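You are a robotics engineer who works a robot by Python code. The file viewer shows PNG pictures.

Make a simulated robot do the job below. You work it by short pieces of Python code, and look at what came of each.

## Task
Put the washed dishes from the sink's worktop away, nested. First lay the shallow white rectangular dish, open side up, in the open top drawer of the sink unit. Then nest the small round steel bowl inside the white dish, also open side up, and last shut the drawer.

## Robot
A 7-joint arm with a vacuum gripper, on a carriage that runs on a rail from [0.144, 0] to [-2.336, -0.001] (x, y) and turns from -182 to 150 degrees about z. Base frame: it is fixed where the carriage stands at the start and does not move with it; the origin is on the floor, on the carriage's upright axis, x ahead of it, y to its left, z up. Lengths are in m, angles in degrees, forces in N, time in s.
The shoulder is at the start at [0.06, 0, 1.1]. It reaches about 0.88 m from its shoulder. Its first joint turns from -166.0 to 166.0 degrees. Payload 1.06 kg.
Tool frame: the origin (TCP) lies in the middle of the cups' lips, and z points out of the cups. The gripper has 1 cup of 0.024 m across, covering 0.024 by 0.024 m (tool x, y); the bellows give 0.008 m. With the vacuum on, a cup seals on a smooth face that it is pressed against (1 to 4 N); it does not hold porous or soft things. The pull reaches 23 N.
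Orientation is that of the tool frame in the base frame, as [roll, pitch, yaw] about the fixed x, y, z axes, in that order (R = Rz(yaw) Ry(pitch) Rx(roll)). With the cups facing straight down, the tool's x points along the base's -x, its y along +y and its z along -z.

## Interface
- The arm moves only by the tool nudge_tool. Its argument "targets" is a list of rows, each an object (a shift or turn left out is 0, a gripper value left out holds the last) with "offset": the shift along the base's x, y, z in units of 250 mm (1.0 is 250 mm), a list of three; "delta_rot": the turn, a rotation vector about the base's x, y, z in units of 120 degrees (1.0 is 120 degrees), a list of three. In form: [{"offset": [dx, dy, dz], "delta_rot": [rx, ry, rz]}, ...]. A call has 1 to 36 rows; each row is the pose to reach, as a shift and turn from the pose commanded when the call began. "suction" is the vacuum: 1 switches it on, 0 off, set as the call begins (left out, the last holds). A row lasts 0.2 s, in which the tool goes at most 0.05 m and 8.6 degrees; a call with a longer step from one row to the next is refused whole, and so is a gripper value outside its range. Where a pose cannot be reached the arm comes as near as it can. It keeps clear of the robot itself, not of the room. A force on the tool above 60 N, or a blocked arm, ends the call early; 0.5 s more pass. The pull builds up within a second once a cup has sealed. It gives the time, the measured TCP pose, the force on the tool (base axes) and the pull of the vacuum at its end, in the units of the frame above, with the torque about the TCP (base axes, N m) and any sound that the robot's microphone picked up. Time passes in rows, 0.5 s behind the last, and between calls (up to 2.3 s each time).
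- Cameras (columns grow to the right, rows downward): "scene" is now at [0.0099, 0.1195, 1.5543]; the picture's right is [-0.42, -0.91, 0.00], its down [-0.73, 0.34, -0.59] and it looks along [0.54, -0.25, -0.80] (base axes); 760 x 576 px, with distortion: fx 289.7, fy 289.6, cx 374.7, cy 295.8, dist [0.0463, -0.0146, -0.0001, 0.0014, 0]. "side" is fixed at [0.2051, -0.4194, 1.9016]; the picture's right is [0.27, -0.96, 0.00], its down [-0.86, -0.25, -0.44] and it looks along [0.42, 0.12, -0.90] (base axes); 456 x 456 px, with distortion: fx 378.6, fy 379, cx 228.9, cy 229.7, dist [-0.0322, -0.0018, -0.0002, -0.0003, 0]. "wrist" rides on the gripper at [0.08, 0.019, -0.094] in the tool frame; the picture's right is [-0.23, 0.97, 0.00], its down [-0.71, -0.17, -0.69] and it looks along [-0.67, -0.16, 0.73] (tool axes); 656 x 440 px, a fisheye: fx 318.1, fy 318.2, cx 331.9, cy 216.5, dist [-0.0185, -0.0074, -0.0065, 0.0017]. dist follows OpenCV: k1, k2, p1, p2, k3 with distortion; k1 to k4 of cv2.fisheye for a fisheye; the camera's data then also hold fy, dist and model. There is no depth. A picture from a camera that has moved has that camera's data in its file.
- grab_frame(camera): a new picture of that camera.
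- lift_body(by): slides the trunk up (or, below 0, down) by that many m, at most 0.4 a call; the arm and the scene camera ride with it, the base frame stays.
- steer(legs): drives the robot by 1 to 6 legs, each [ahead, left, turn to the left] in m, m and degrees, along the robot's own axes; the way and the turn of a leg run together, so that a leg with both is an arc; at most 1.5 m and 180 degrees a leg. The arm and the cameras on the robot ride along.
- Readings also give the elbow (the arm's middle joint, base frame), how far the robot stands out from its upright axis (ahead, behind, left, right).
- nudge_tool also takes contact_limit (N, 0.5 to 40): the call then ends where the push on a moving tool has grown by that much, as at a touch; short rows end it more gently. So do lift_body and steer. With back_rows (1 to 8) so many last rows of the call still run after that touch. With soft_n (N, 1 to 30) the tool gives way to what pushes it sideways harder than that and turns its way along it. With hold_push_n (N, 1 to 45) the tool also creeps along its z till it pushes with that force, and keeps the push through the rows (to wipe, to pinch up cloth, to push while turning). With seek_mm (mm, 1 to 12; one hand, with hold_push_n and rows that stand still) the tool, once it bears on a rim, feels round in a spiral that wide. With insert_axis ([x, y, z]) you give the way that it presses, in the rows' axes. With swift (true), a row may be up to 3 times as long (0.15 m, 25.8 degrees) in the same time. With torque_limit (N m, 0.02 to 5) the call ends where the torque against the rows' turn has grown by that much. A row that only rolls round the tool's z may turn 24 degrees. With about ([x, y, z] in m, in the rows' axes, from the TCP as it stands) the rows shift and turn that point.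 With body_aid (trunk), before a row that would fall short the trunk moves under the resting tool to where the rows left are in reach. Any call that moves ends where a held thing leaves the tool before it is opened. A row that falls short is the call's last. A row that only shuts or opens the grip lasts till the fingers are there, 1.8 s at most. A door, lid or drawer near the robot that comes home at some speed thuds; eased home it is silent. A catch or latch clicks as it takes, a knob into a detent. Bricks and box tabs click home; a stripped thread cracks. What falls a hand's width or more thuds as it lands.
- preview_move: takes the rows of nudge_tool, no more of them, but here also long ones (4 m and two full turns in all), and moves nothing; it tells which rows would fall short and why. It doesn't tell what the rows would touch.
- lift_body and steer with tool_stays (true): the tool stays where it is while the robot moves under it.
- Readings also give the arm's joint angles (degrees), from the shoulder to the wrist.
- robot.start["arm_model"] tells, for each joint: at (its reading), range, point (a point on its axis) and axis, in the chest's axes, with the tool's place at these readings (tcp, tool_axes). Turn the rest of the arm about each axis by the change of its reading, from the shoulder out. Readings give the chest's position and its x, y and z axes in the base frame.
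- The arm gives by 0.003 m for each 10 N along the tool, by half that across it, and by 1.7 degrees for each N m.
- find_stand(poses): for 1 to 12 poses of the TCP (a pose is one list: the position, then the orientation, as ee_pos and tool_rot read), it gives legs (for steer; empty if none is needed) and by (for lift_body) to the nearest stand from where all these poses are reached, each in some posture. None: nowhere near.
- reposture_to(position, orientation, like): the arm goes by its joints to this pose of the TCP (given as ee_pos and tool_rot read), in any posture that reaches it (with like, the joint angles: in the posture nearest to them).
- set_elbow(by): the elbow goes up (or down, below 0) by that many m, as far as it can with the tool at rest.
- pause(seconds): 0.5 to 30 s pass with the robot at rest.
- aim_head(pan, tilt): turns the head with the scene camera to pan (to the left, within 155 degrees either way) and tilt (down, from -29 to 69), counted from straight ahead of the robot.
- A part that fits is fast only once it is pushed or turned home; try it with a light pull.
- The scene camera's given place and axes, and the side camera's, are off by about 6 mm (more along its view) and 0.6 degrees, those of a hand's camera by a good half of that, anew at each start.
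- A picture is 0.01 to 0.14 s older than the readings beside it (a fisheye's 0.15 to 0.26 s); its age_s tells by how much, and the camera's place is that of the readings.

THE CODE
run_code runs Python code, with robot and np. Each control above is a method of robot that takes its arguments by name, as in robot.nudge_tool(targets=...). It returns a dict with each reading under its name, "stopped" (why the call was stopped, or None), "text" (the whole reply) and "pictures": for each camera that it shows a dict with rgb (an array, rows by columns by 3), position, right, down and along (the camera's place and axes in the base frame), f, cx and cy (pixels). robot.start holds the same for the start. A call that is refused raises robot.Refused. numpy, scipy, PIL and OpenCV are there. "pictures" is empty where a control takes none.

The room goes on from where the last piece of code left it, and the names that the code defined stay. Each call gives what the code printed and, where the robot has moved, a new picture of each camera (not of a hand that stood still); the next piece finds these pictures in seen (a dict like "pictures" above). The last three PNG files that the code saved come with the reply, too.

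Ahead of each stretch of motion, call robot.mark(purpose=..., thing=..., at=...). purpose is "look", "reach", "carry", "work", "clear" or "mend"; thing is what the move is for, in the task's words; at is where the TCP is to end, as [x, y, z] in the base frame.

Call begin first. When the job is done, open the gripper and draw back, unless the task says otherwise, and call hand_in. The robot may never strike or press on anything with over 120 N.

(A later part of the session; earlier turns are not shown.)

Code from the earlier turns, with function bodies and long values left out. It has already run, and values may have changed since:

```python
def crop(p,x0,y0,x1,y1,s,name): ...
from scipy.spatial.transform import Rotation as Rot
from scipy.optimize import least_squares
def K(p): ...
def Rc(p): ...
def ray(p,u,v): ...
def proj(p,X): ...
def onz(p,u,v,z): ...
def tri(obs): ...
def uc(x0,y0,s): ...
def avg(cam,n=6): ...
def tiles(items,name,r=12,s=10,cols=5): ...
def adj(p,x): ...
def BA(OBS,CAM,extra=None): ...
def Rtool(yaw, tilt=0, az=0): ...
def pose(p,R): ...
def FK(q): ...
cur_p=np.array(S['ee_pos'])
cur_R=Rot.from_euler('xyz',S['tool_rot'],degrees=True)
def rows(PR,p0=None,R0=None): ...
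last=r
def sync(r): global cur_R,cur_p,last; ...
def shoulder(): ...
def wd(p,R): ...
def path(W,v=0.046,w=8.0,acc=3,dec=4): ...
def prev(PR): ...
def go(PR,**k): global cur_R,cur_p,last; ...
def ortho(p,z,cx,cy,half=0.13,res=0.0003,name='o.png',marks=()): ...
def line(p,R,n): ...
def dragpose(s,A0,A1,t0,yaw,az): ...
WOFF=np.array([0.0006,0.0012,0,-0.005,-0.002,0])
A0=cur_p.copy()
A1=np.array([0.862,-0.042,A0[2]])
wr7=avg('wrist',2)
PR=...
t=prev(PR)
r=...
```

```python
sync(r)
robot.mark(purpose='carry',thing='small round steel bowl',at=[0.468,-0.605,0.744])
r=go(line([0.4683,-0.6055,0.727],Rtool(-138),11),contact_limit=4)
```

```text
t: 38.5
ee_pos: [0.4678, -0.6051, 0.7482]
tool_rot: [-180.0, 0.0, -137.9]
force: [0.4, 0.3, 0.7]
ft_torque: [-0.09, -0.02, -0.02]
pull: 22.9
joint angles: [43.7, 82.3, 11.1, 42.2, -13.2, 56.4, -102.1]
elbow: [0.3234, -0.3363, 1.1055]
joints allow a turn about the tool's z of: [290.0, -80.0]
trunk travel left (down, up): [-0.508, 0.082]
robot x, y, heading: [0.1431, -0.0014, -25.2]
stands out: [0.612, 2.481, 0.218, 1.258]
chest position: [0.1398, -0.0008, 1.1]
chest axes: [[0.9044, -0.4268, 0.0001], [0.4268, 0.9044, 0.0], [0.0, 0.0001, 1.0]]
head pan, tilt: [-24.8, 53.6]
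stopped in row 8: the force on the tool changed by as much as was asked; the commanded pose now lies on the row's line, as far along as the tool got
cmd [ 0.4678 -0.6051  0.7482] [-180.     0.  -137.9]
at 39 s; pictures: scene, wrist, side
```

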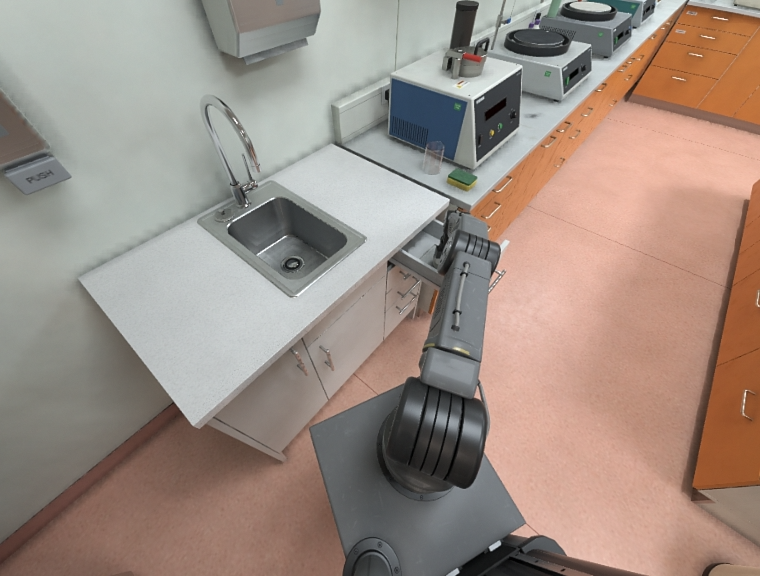

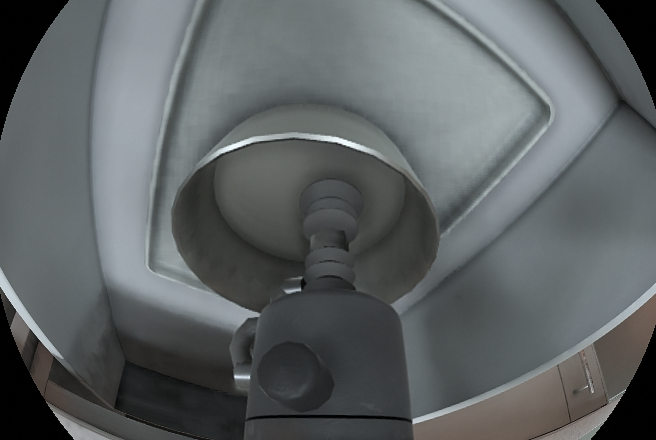

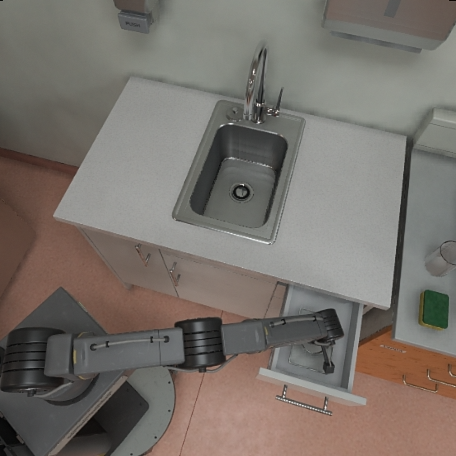

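```python
robot.mark(purpose='clear',thing='small round steel bowl',at=[0.464,-0.603,0.85])
r=go([(cur_p+[0,0,-0.0005],cur_R)],suction=0)
if r['pull']<2:
    r=go(path([([0.464,-0.603,0.85],Rtool(-136,3,-10))],acc=3,dec=2))
    wr9=avg('wrist',2)
    o=ortho(adj(wr9,WOFF),0.757,0.47,-0.615,0.15,name='a.png',marks=[cur_p])
    Rs=Rtool(-100,70,-10)
    PR=path([([0.425,-0.582,0.895],Rtool(-130,14,-10)),([0.33,-0.53,0.90],Rtool(-118,36,-10)),([0.28,-0.503,0.845],Rtool(-108,55,-10)),([0.303,-0.504,0.772],Rs)],acc=2,dec=3)
    t=prev(PR)
    for p,R in PR: print(p,p+R.apply([0.08,0.019,-0.094]))
    prev(PR+[([x,-0.504,0.772],Rs) for x in (0.4,0.5,0.6,0.645)])
```

```text
t: 39.4
ee_pos: [0.4677, -0.6057, 0.7478]
tool_rot: [-180.0, 0.0, -137.9]
force: [0.4, 0.9, 2.5]
ft_torque: [-0.01, -0.01, 0.04]
pull: 0.0
joint angles: [43.7, 82.1, 11.1, 42.7, -13.2, 56.1, -102.0]
elbow: [0.3197, -0.3336, 1.1117]
joints allow a turn about the tool's z of: [290.0, -80.0]
trunk travel left (down, up): [-0.508, 0.082]
robot x, y, heading: [0.1431, -0.0014, -25.2]
stands out: [0.611, 2.481, 0.218, 1.258]
chest position: [0.1398, -0.0007, 1.1001]
chest axes: [[0.9044, -0.4268, 0.0002], [0.4268, 0.9044, -0.0001], [-0.0001, 0.0002, 1.0]]
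head pan, tilt: [-24.8, 53.6]
cmd [ 0.4678 -0.6051  0.7477] [-180.     0.  -137.9]
t: 40.6
ee_pos: [0.4656, -0.6033, 0.8501]
tool_rot: [-177.7, 1.9, -136.0]
force: [-0.1, 0.3, -0.2]
ft_torque: [-0.02, 0.01, 0.01]
pull: 0.1
joint angles: [46.9, 66.8, 13.6, 55.9, -11.8, 57.0, -104.4]
elbow: [0.3025, -0.326, 1.1984]
joints allow a turn about the tool's z of: [300.0, -80.0]
trunk travel left (down, up): [-0.508, 0.082]
robot x, y, heading: [0.1431, -0.0014, -25.2]
stands out: [0.598, 2.481, 0.218, 1.258]
chest position: [0.141, 0.0, 1.1005]
chest axes: [[0.9044, -0.4268, -0.0002], [0.4268, 0.9044, 0.0001], [0.0001, -0.0002, 1.0]]
head pan, tilt: [-24.8, 53.6]
cmd [ 0.464 -0.603  0.85 ] [-177.5722    1.7628 -135.9626]
12 rows; max wrist dist 0.6168 would fall short: row 12 (row 12: joint 2, 7 at its end (1 is at the shoulder); short by 0.008 m and 2.0 degrees; another posture of the arm reaches the last pose; with body_aid the robot looks for a place from which the rows are in reach)
[ 0.4535 -0.5974  0.8671] [ 0.3745 -0.6397  0.9541]
[ 0.4308 -0.5851  0.8931] [ 0.3454 -0.63    0.9725]
[ 0.4045 -0.5708  0.897 ] [ 0.3137 -0.6181  0.9687]
[ 0.3749 -0.5546  0.8989] [ 0.2798 -0.6042  0.9628]
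[ 0.3465 -0.539   0.8998] [ 0.2479 -0.591   0.9561]
[ 0.3233 -0.5264  0.899 ] [ 0.2218 -0.5806  0.9475]
[ 0.3008 -0.5142  0.8848] [ 0.1972 -0.5704  0.9259]
[ 0.2839 -0.5051  0.8613] [ 0.1786 -0.5631  0.8952]
[ 0.2804 -0.503   0.8363] [ 0.1741 -0.5626  0.8633]
[ 0.287  -0.5032  0.8067] [ 0.18   -0.5643  0.8271]
[ 0.2965 -0.5036  0.784 ] [ 0.1893 -0.5655  0.8003]
[ 0.303 -0.504  0.772] [ 0.1957 -0.5663  0.7863]
16 rows; max wrist dist 0.6168 would fall short: row 12 (row 12: joint 2, 7 at its end (1 is at the shoulder); short by 0.008 m and 2.0 degrees; another posture of the arm reaches the last pose; with body_aid the robot looks for a place from which the rows are in reach)
at 41 s; pictures: scene, wrist, side, a.png
```

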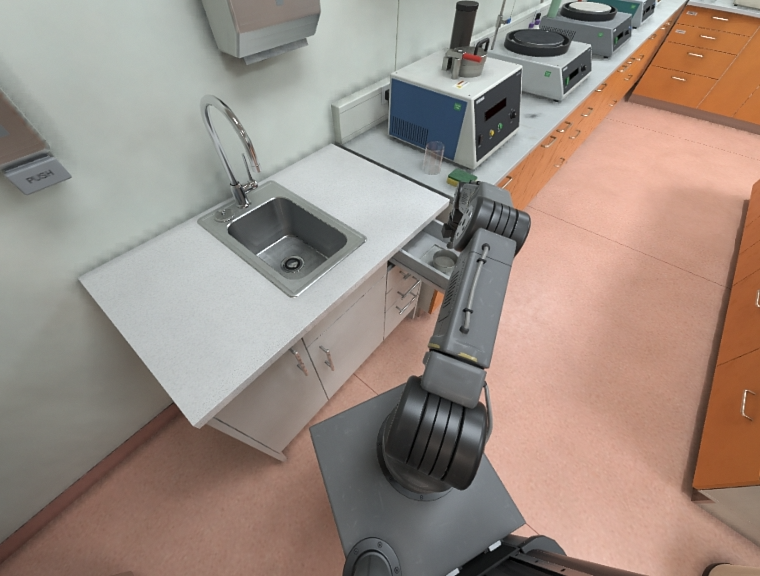

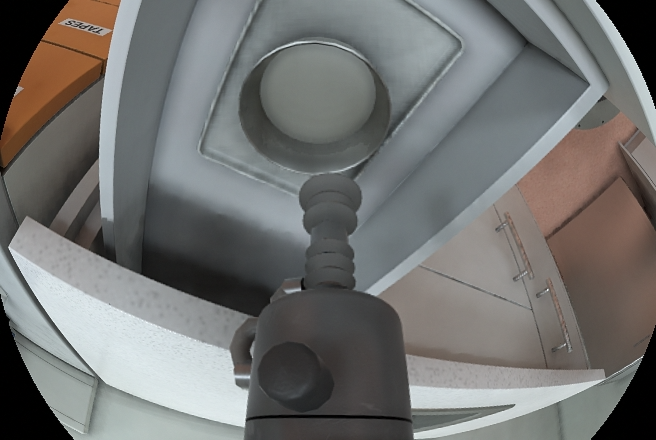

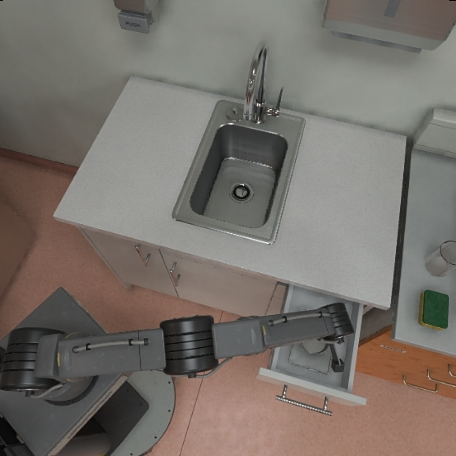

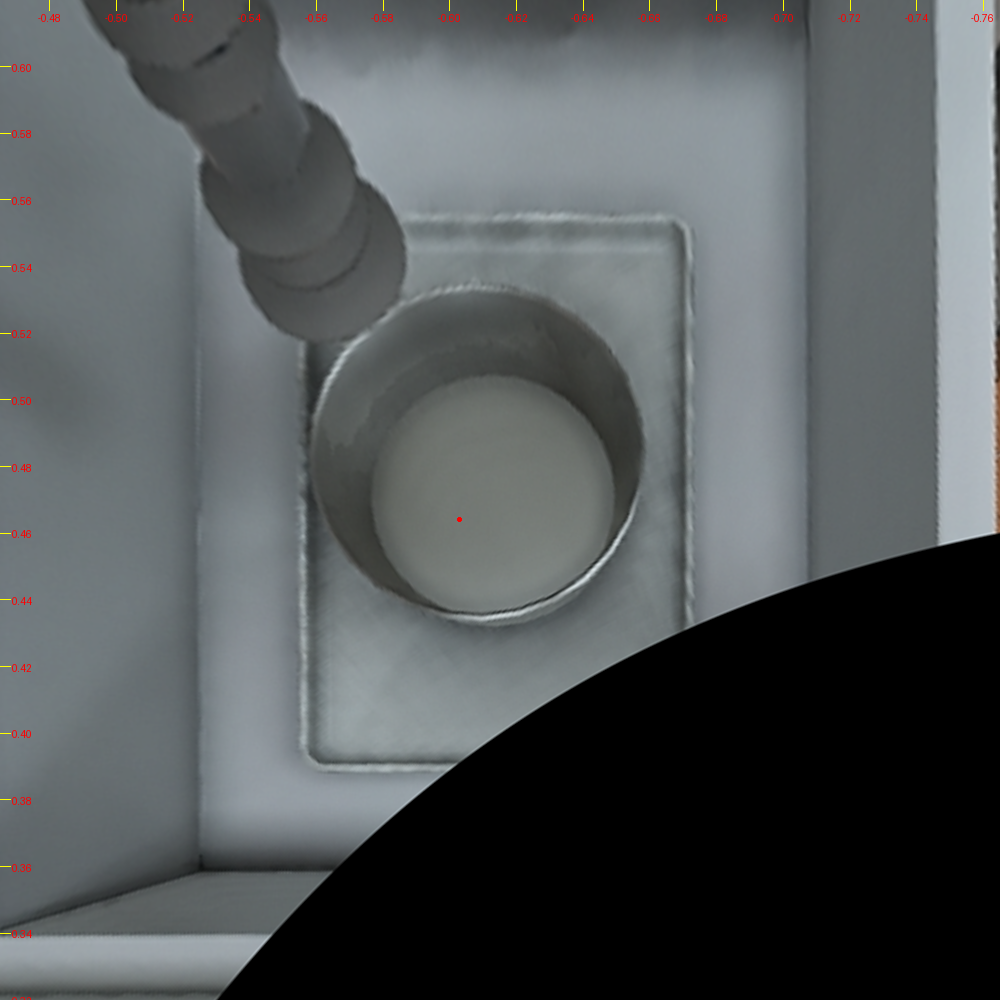

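```python
CH=np.array(last['chest position']);CA=np.array(last['chest axes']).T
def IK(p,R,q0):
    def f(q):
        pts,T=FK(q);return np.r_[(CH+CA@pts[7]-p)*1000,np.degrees((Rot.from_matrix(CA@T)*R.inv()).as_rotvec())*3,(q-q0)*0.02]
    return least_squares(f,q0).x
def segd(p,a,b):
    a=np.array(a);b=np.array(b);t=np.clip((p-a)@(b-a)/((b-a)@(b-a)),0,1);return np.linalg.norm(p-a-t*(b-a))
for yaw,tilt,az in((-125,65,-12),(-135,65,-12),(-130,62,-18),(-140,62,-18)):
    Rs=Rtool(yaw,tilt,az)
    PR=path([([0.425,-0.582,0.895],Rtool(-135,13,az)),([0.33,-0.53,0.90],Rtool((yaw-135)/2,33,az)),([0.28,-0.503,0.845],Rtool(yaw,tilt-14,az)),([0.303,-0.504,0.772],Rs)],acc=2,dec=3)
    q=np.array(last['joint angles'])
    for p,R in PR[1::2]+PR[-1:]: q=IK(p,R,q)
    tip=np.array([0.333,-0.504,0.768]);cam=tip+Rs.apply([0.08,0.019,-0.094]);zt=Rs.as_matrix()[:,2]
    e=np.array([0.632,-0.504,0.768])
    print(yaw,tilt,az,q.round(0),'cam',cam,'cam-handle',segd(cam,[0.287,-0.537,0.782],[0.287,-0.69,0.782]).round(3),'axis-handle',segd(np.array([0.287,-0.537,0.782]),tip,tip-0.2*zt).round(3),
      'axis-top',min(segd(e-s*zt,[0.581,0,0.852],[0.581,-0.8,0.852]) for s in np.linspace(0,.2,41)).round(3))
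    prev(PR+[([x,-0.504,0.768],Rs) for x in (0.33,0.4,0.5,0.6,0.645)])
```

```text
-125 65 -12 [ 120.   97.   57.   96.   -7.   29. -177.] cam [ 0.2157 -0.5468  0.7635] cam-handle 0.074 axis-handle 0.042 axis-top 0.054
15 rows; max wrist dist 0.6162 every row is in reach
-135 65 -12 [ 119.   95.   56.   96.   -3.   29. -170.] cam [ 0.2133 -0.5366  0.7538] cam-handle 0.079 axis-handle 0.042 axis-top 0.054
15 rows; max wrist dist 0.6165 every row is in reach
-130 62 -18 [ 122.   96.   58.  101.  -12.   20. -170.] cam [ 0.2121 -0.5352  0.7701] cam-handle 0.076 axis-handle 0.046 axis-top 0.048
15 rows; max wrist dist 0.6161 every row is in reach
-140 62 -18 [ 121.   95.   57.  101.   -8.   20. -164.] cam [ 0.2101 -0.5248  0.7605] cam-handle 0.081 axis-handle 0.046 axis-top 0.048
15 rows; max wrist dist 0.616 every row is in reach
at 41 s; pictures: scene, wrist, side
```

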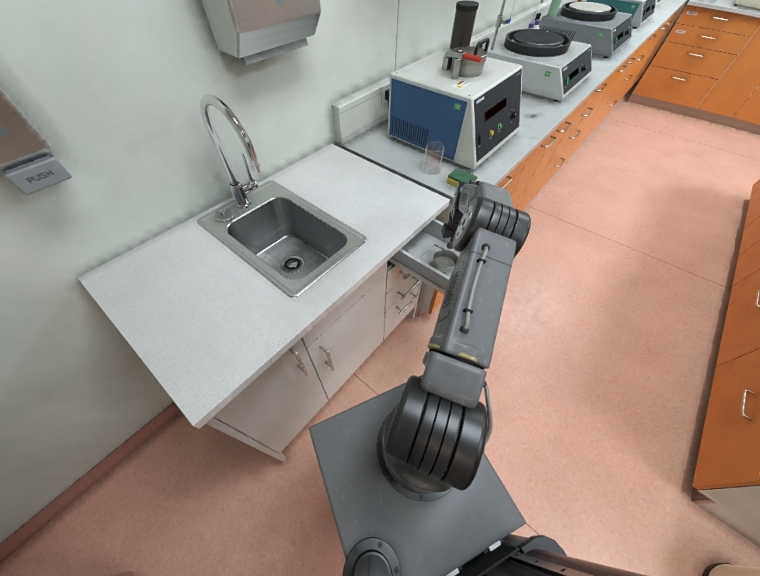

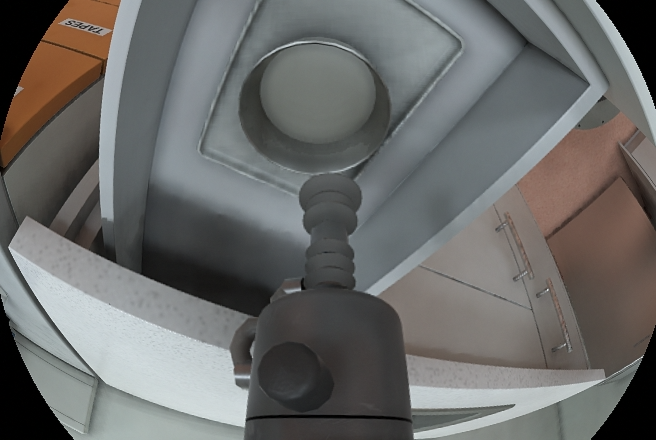

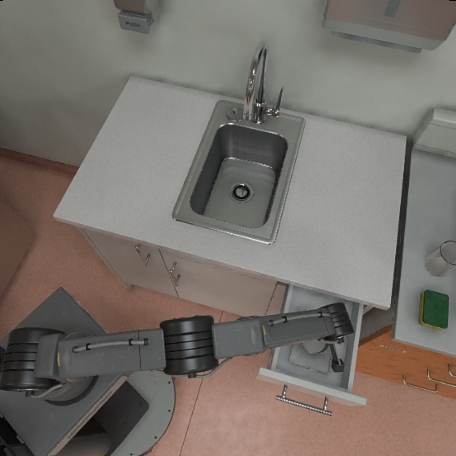

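```python
az=-10;Rs=Rtool(-140,66,az)
PR=path([([0.425,-0.582,0.895],Rtool(-136,13,az)),([0.33,-0.53,0.90],Rtool(-138,33,az)),([0.28,-0.503,0.845],Rtool(-140,52,az)),([0.303,-0.505,0.770],Rs)],acc=2,dec=3)
t=prev(PR+[([x,-0.505,0.770],Rs) for x in (0.33,0.4,0.5,0.6,0.645)])
if t.startswith('every'):
    robot.mark(purpose='reach',thing='top drawer',at=[0.32,-0.505,0.770])
    r=go(PR)
    if not r['stopped'] and np.linalg.norm(np.array(r['ee_pos'])-cur_p)<0.006:
        robot.mark(purpose='work',thing='top drawer',at=[0.625,-0.505,0.770])
        r=go(line([0.35,-0.505,0.770],Rs,10),contact_limit=25)
```

```text
15 rows; max wrist dist 0.6165 every row is in reach
t: 43.1
ee_pos: [0.3031, -0.5057, 0.7699]
tool_rot: [-120.3, 36.0, -118.3]
force: [0.1, 0.1, 0.0]
ft_torque: [0.01, 0.0, -0.01]
pull: 0.0
joint angles: [119.9, 98.6, 58.7, 93.3, -10.0, 33.1, -159.2]
elbow: [-0.0543, -0.236, 1.0313]
joints allow a turn about the tool's z of: [360.0, -40.0]
trunk travel left (down, up): [-0.508, 0.082]
robot x, y, heading: [0.1431, -0.0014, -25.2]
stands out: [0.37, 2.481, 0.218, 1.258]
chest position: [0.1406, 0.0, 1.1007]
chest axes: [[0.9044, -0.4268, 0.0001], [0.4268, 0.9044, 0.0], [-0.0001, 0.0001, 1.0]]
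head pan, tilt: [-24.8, 53.6]
cmd [ 0.303 -0.505  0.77 ] [-120.1654   35.9597 -118.8444]
t: 45.6
ee_pos: [0.3476, -0.5048, 0.7697]
tool_rot: [-120.2, 35.9, -118.5]
force: [-2.8, 0.8, -1.2]
ft_torque: [-0.02, -0.06, -0.02]
pull: 0.0
joint angles: [115.4, 99.4, 59.3, 94.6, -10.0, 27.5, -157.5]
elbow: [-0.036, -0.254, 1.0279]
joints allow a turn about the tool's z of: [360.0, -40.0]
trunk travel left (down, up): [-0.508, 0.082]
robot x, y, heading: [0.1431, -0.0014, -25.2]
stands out: [0.407, 2.481, 0.218, 1.258]
chest position: [0.1405, -0.0001, 1.1006]
chest axes: [[0.9044, -0.4267, 0.0002], [0.4267, 0.9044, 0.0001], [-0.0002, 0.0, 1.0]]
head pan, tilt: [-24.8, 53.6]
cmd [ 0.35  -0.505  0.77 ] [-120.1654   35.9597 -118.8444]
at 46 s; pictures: scene, wrist, side
```

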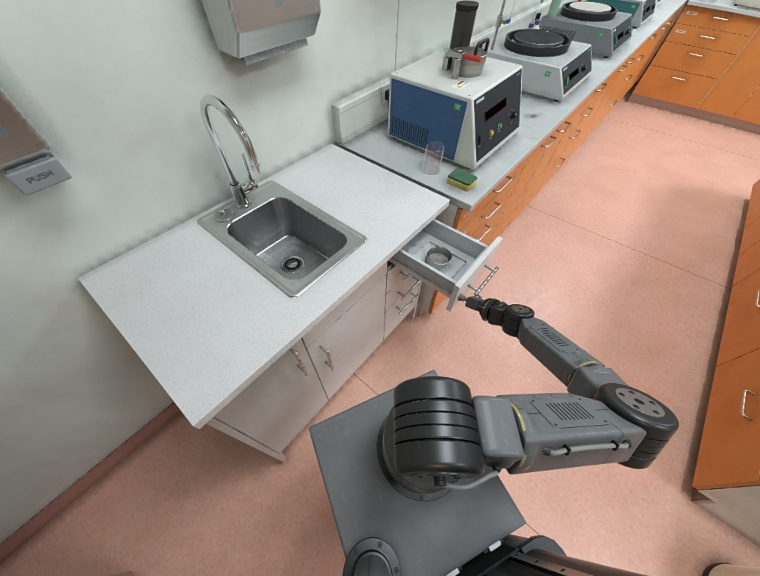

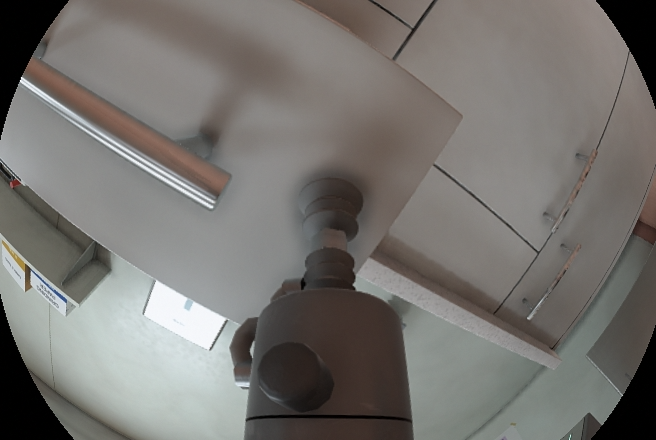

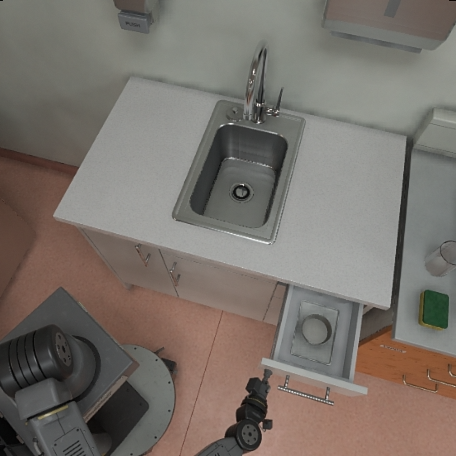

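```python
robot.mark(purpose='work',thing='top drawer',at=[0.625,-0.505,0.770])
PR=path([([0.592,-0.505,0.770],Rs)],v=0.02,acc=4,dec=5)
r=go(PR)
mid=r['pictures']
if not r['stopped'] and np.linalg.norm(r['force'])<12:
    r=go(line([0.644,-0.505,0.770],Rs,17),contact_limit=12)
crop(robot.grab_frame(camera='scene')['pictures']['scene'],340,180,510,320,7,'a.png')
```

```text
t: 49.2
ee_pos: [0.5908, -0.5049, 0.769]
tool_rot: [-120.3, 35.9, -118.5]
force: [-3.4, -0.7, -0.3]
ft_torque: [0.01, -0.02, -0.03]
pull: 0.2
joint angles: [82.4, 104.3, 66.1, 82.7, -9.0, 8.7, -147.4]
elbow: [0.1302, -0.3356, 1.0055]
joints allow a turn about the tool's z of: [360.0, -70.0]
trunk travel left (down, up): [-0.508, 0.082]
robot x, y, heading: [0.1431, -0.0014, -25.2]
stands out: [0.627, 2.481, 0.219, 1.258]
chest position: [0.1405, 0.0, 1.1006]
chest axes: [[0.9044, -0.4268, 0.0001], [0.4268, 0.9044, 0.0], [-0.0001, 0.0001, 1.0]]
head pan, tilt: [-24.8, 53.6]
cmd [ 0.592 -0.505  0.77 ] [-120.1654   35.9597 -118.8444]
t: 52.6
ee_pos: [0.6247, -0.5059, 0.7694]
tool_rot: [-120.2, 35.9, -118.4]
force: [-5.0, 0.4, -0.6]
ft_torque: [-0.03, -0.05, 0.01]
pull: 0.1
joint angles: [76.8, 104.9, 67.4, 78.2, -9.0, 8.1, -145.9]
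elbow: [0.1614, -0.341, 1.001]
joints allow a turn about the tool's z of: [360.0, -70.0]
trunk travel left (down, up): [-0.508, 0.082]
robot x, y, heading: [0.1431, -0.0014, -25.2]
stands out: [0.655, 2.481, 0.218, 1.257]
chest position: [0.1404, -0.0001, 1.1006]
chest axes: [[0.9044, -0.4267, 0.0003], [0.4267, 0.9044, 0.0001], [-0.0004, 0.0, 1.0]]
head pan, tilt: [-24.8, 53.6]
heard: click
stopped in row 15: the force on the tool changed by as much as was asked; the commanded pose now lies on the row's line, as far along as the tool got
cmd [ 0.6247 -0.5059  0.7694] [-120.2   35.9 -118.4]
at 53 s; pictures: scene, wrist, side, a.png
```

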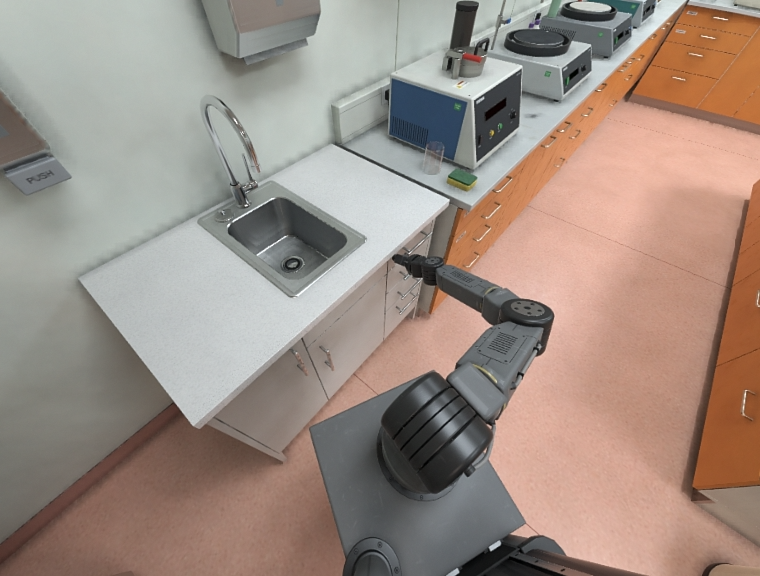

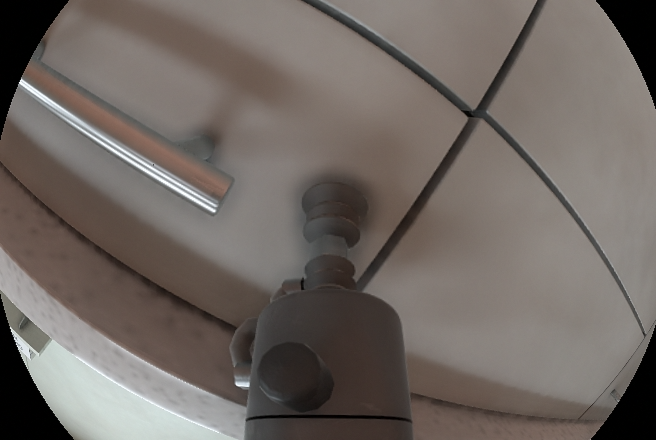

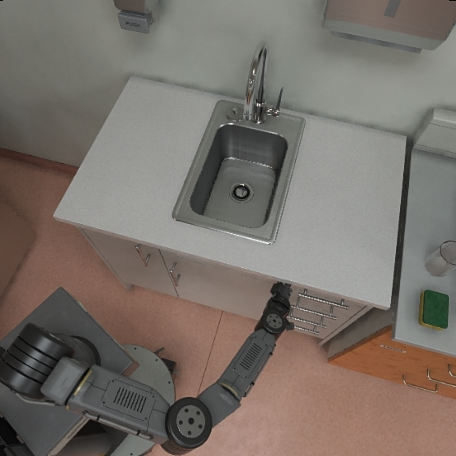

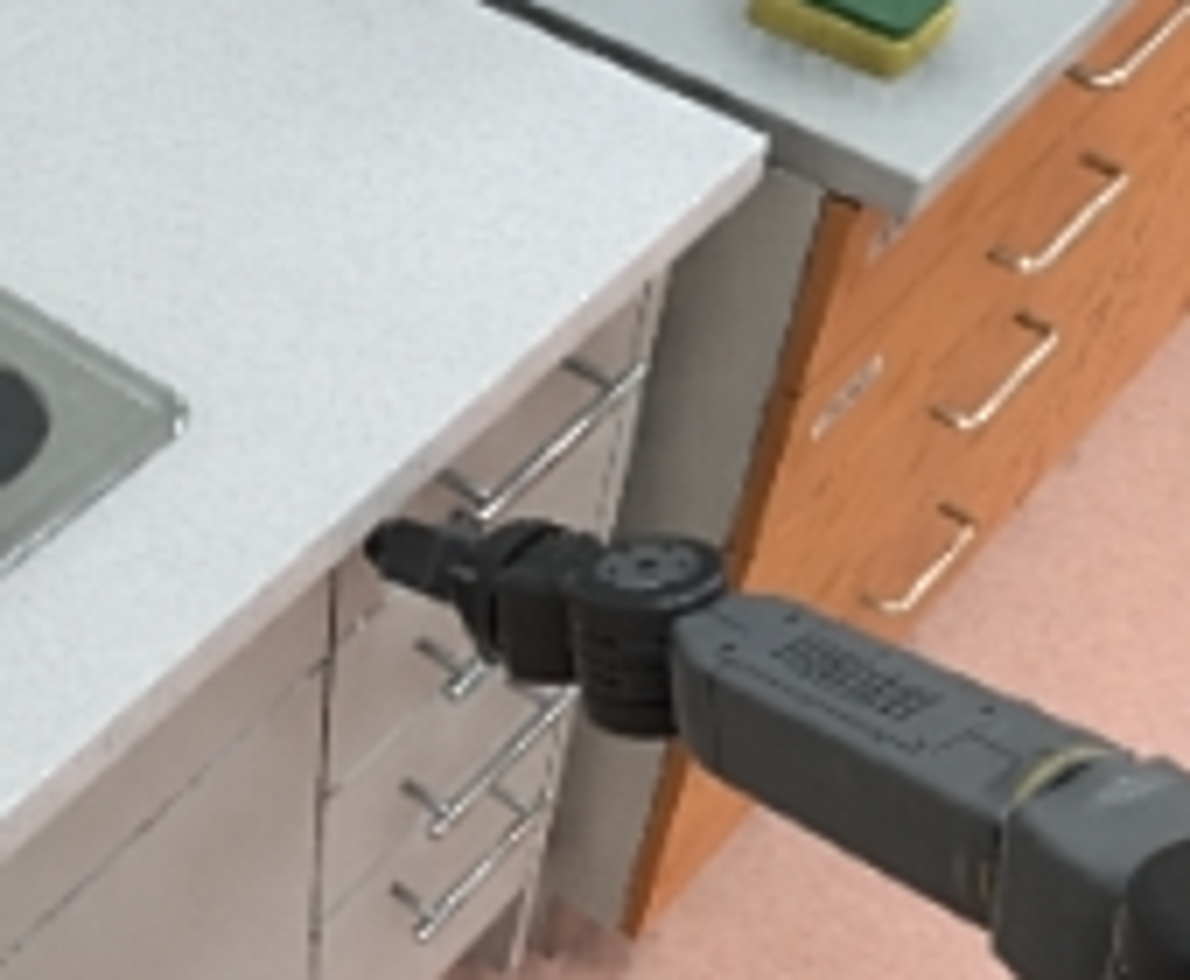

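```python
robot.mark(purpose='clear',thing='top drawer',at=[0.44,-0.49,0.83])
r=go(path([([0.44,-0.49,0.83],Rs)],acc=3,dec=3))
pe=avg('scene',2);we=avg('wrist',2)
crop(pe,340,180,510,320,7,'a.png');crop(we,100,0,560,330,2,'b.png')
```

```text
t: 54.5
ee_pos: [0.4412, -0.489, 0.8315]
tool_rot: [-120.1, 36.1, -118.7]
force: [1.2, 0.3, 0.0]
ft_torque: [0.03, 0.03, 0.0]
pull: 0.1
joint angles: [107.3, 94.2, 63.7, 103.7, -12.6, 14.3, -144.8]
elbow: [-0.0027, -0.2904, 1.0592]
joints allow a turn about the tool's z of: [360.0, -70.0]
trunk travel left (down, up): [-0.508, 0.082]
robot x, y, heading: [0.1431, -0.0014, -25.2]
stands out: [0.488, 2.481, 0.218, 1.258]
chest position: [0.1407, -0.0001, 1.1006]
chest axes: [[0.9044, -0.4267, 0.0], [0.4267, 0.9044, 0.0], [0.0, 0.0, 1.0]]
head pan, tilt: [-24.8, 53.6]
cmd [ 0.44 -0.49  0.83] [-120.1654   35.9597 -118.8444]
at 54 s; pictures: scene, wrist, side, a.png, b.png
```

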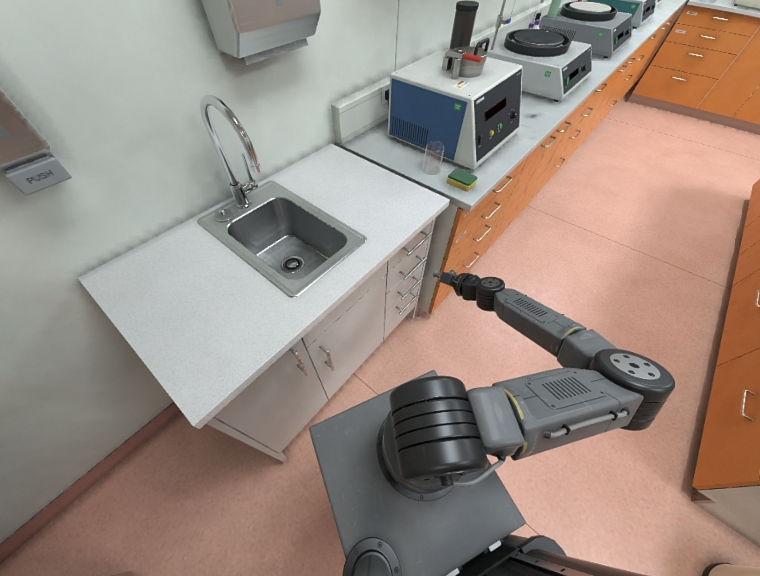

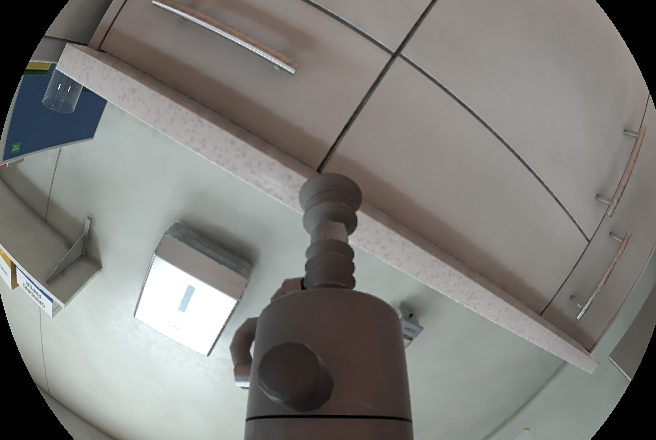

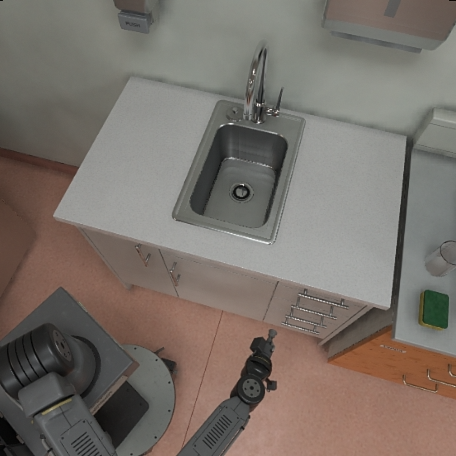

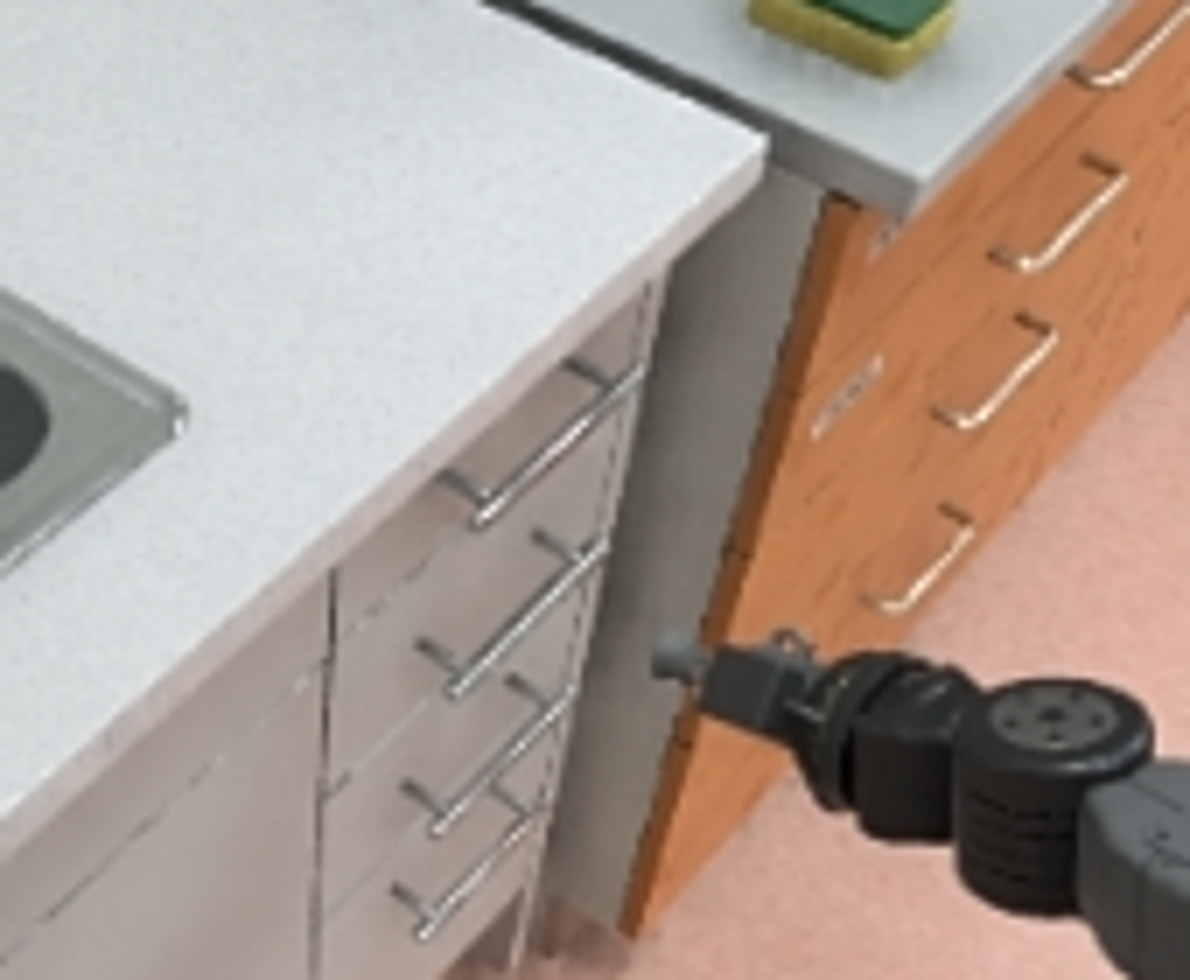

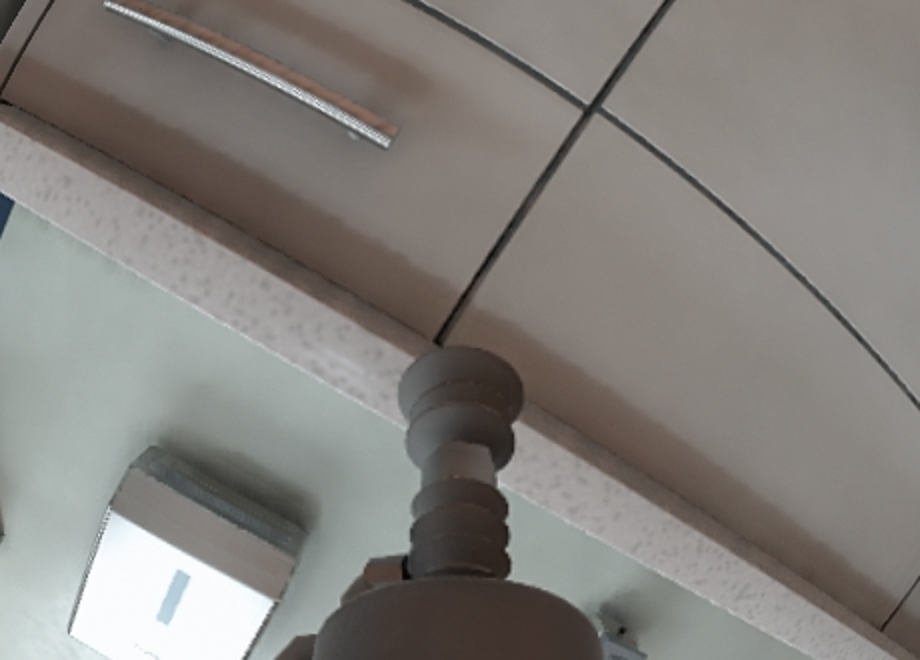

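Request:
hand_in()

```text
Handed in.
```

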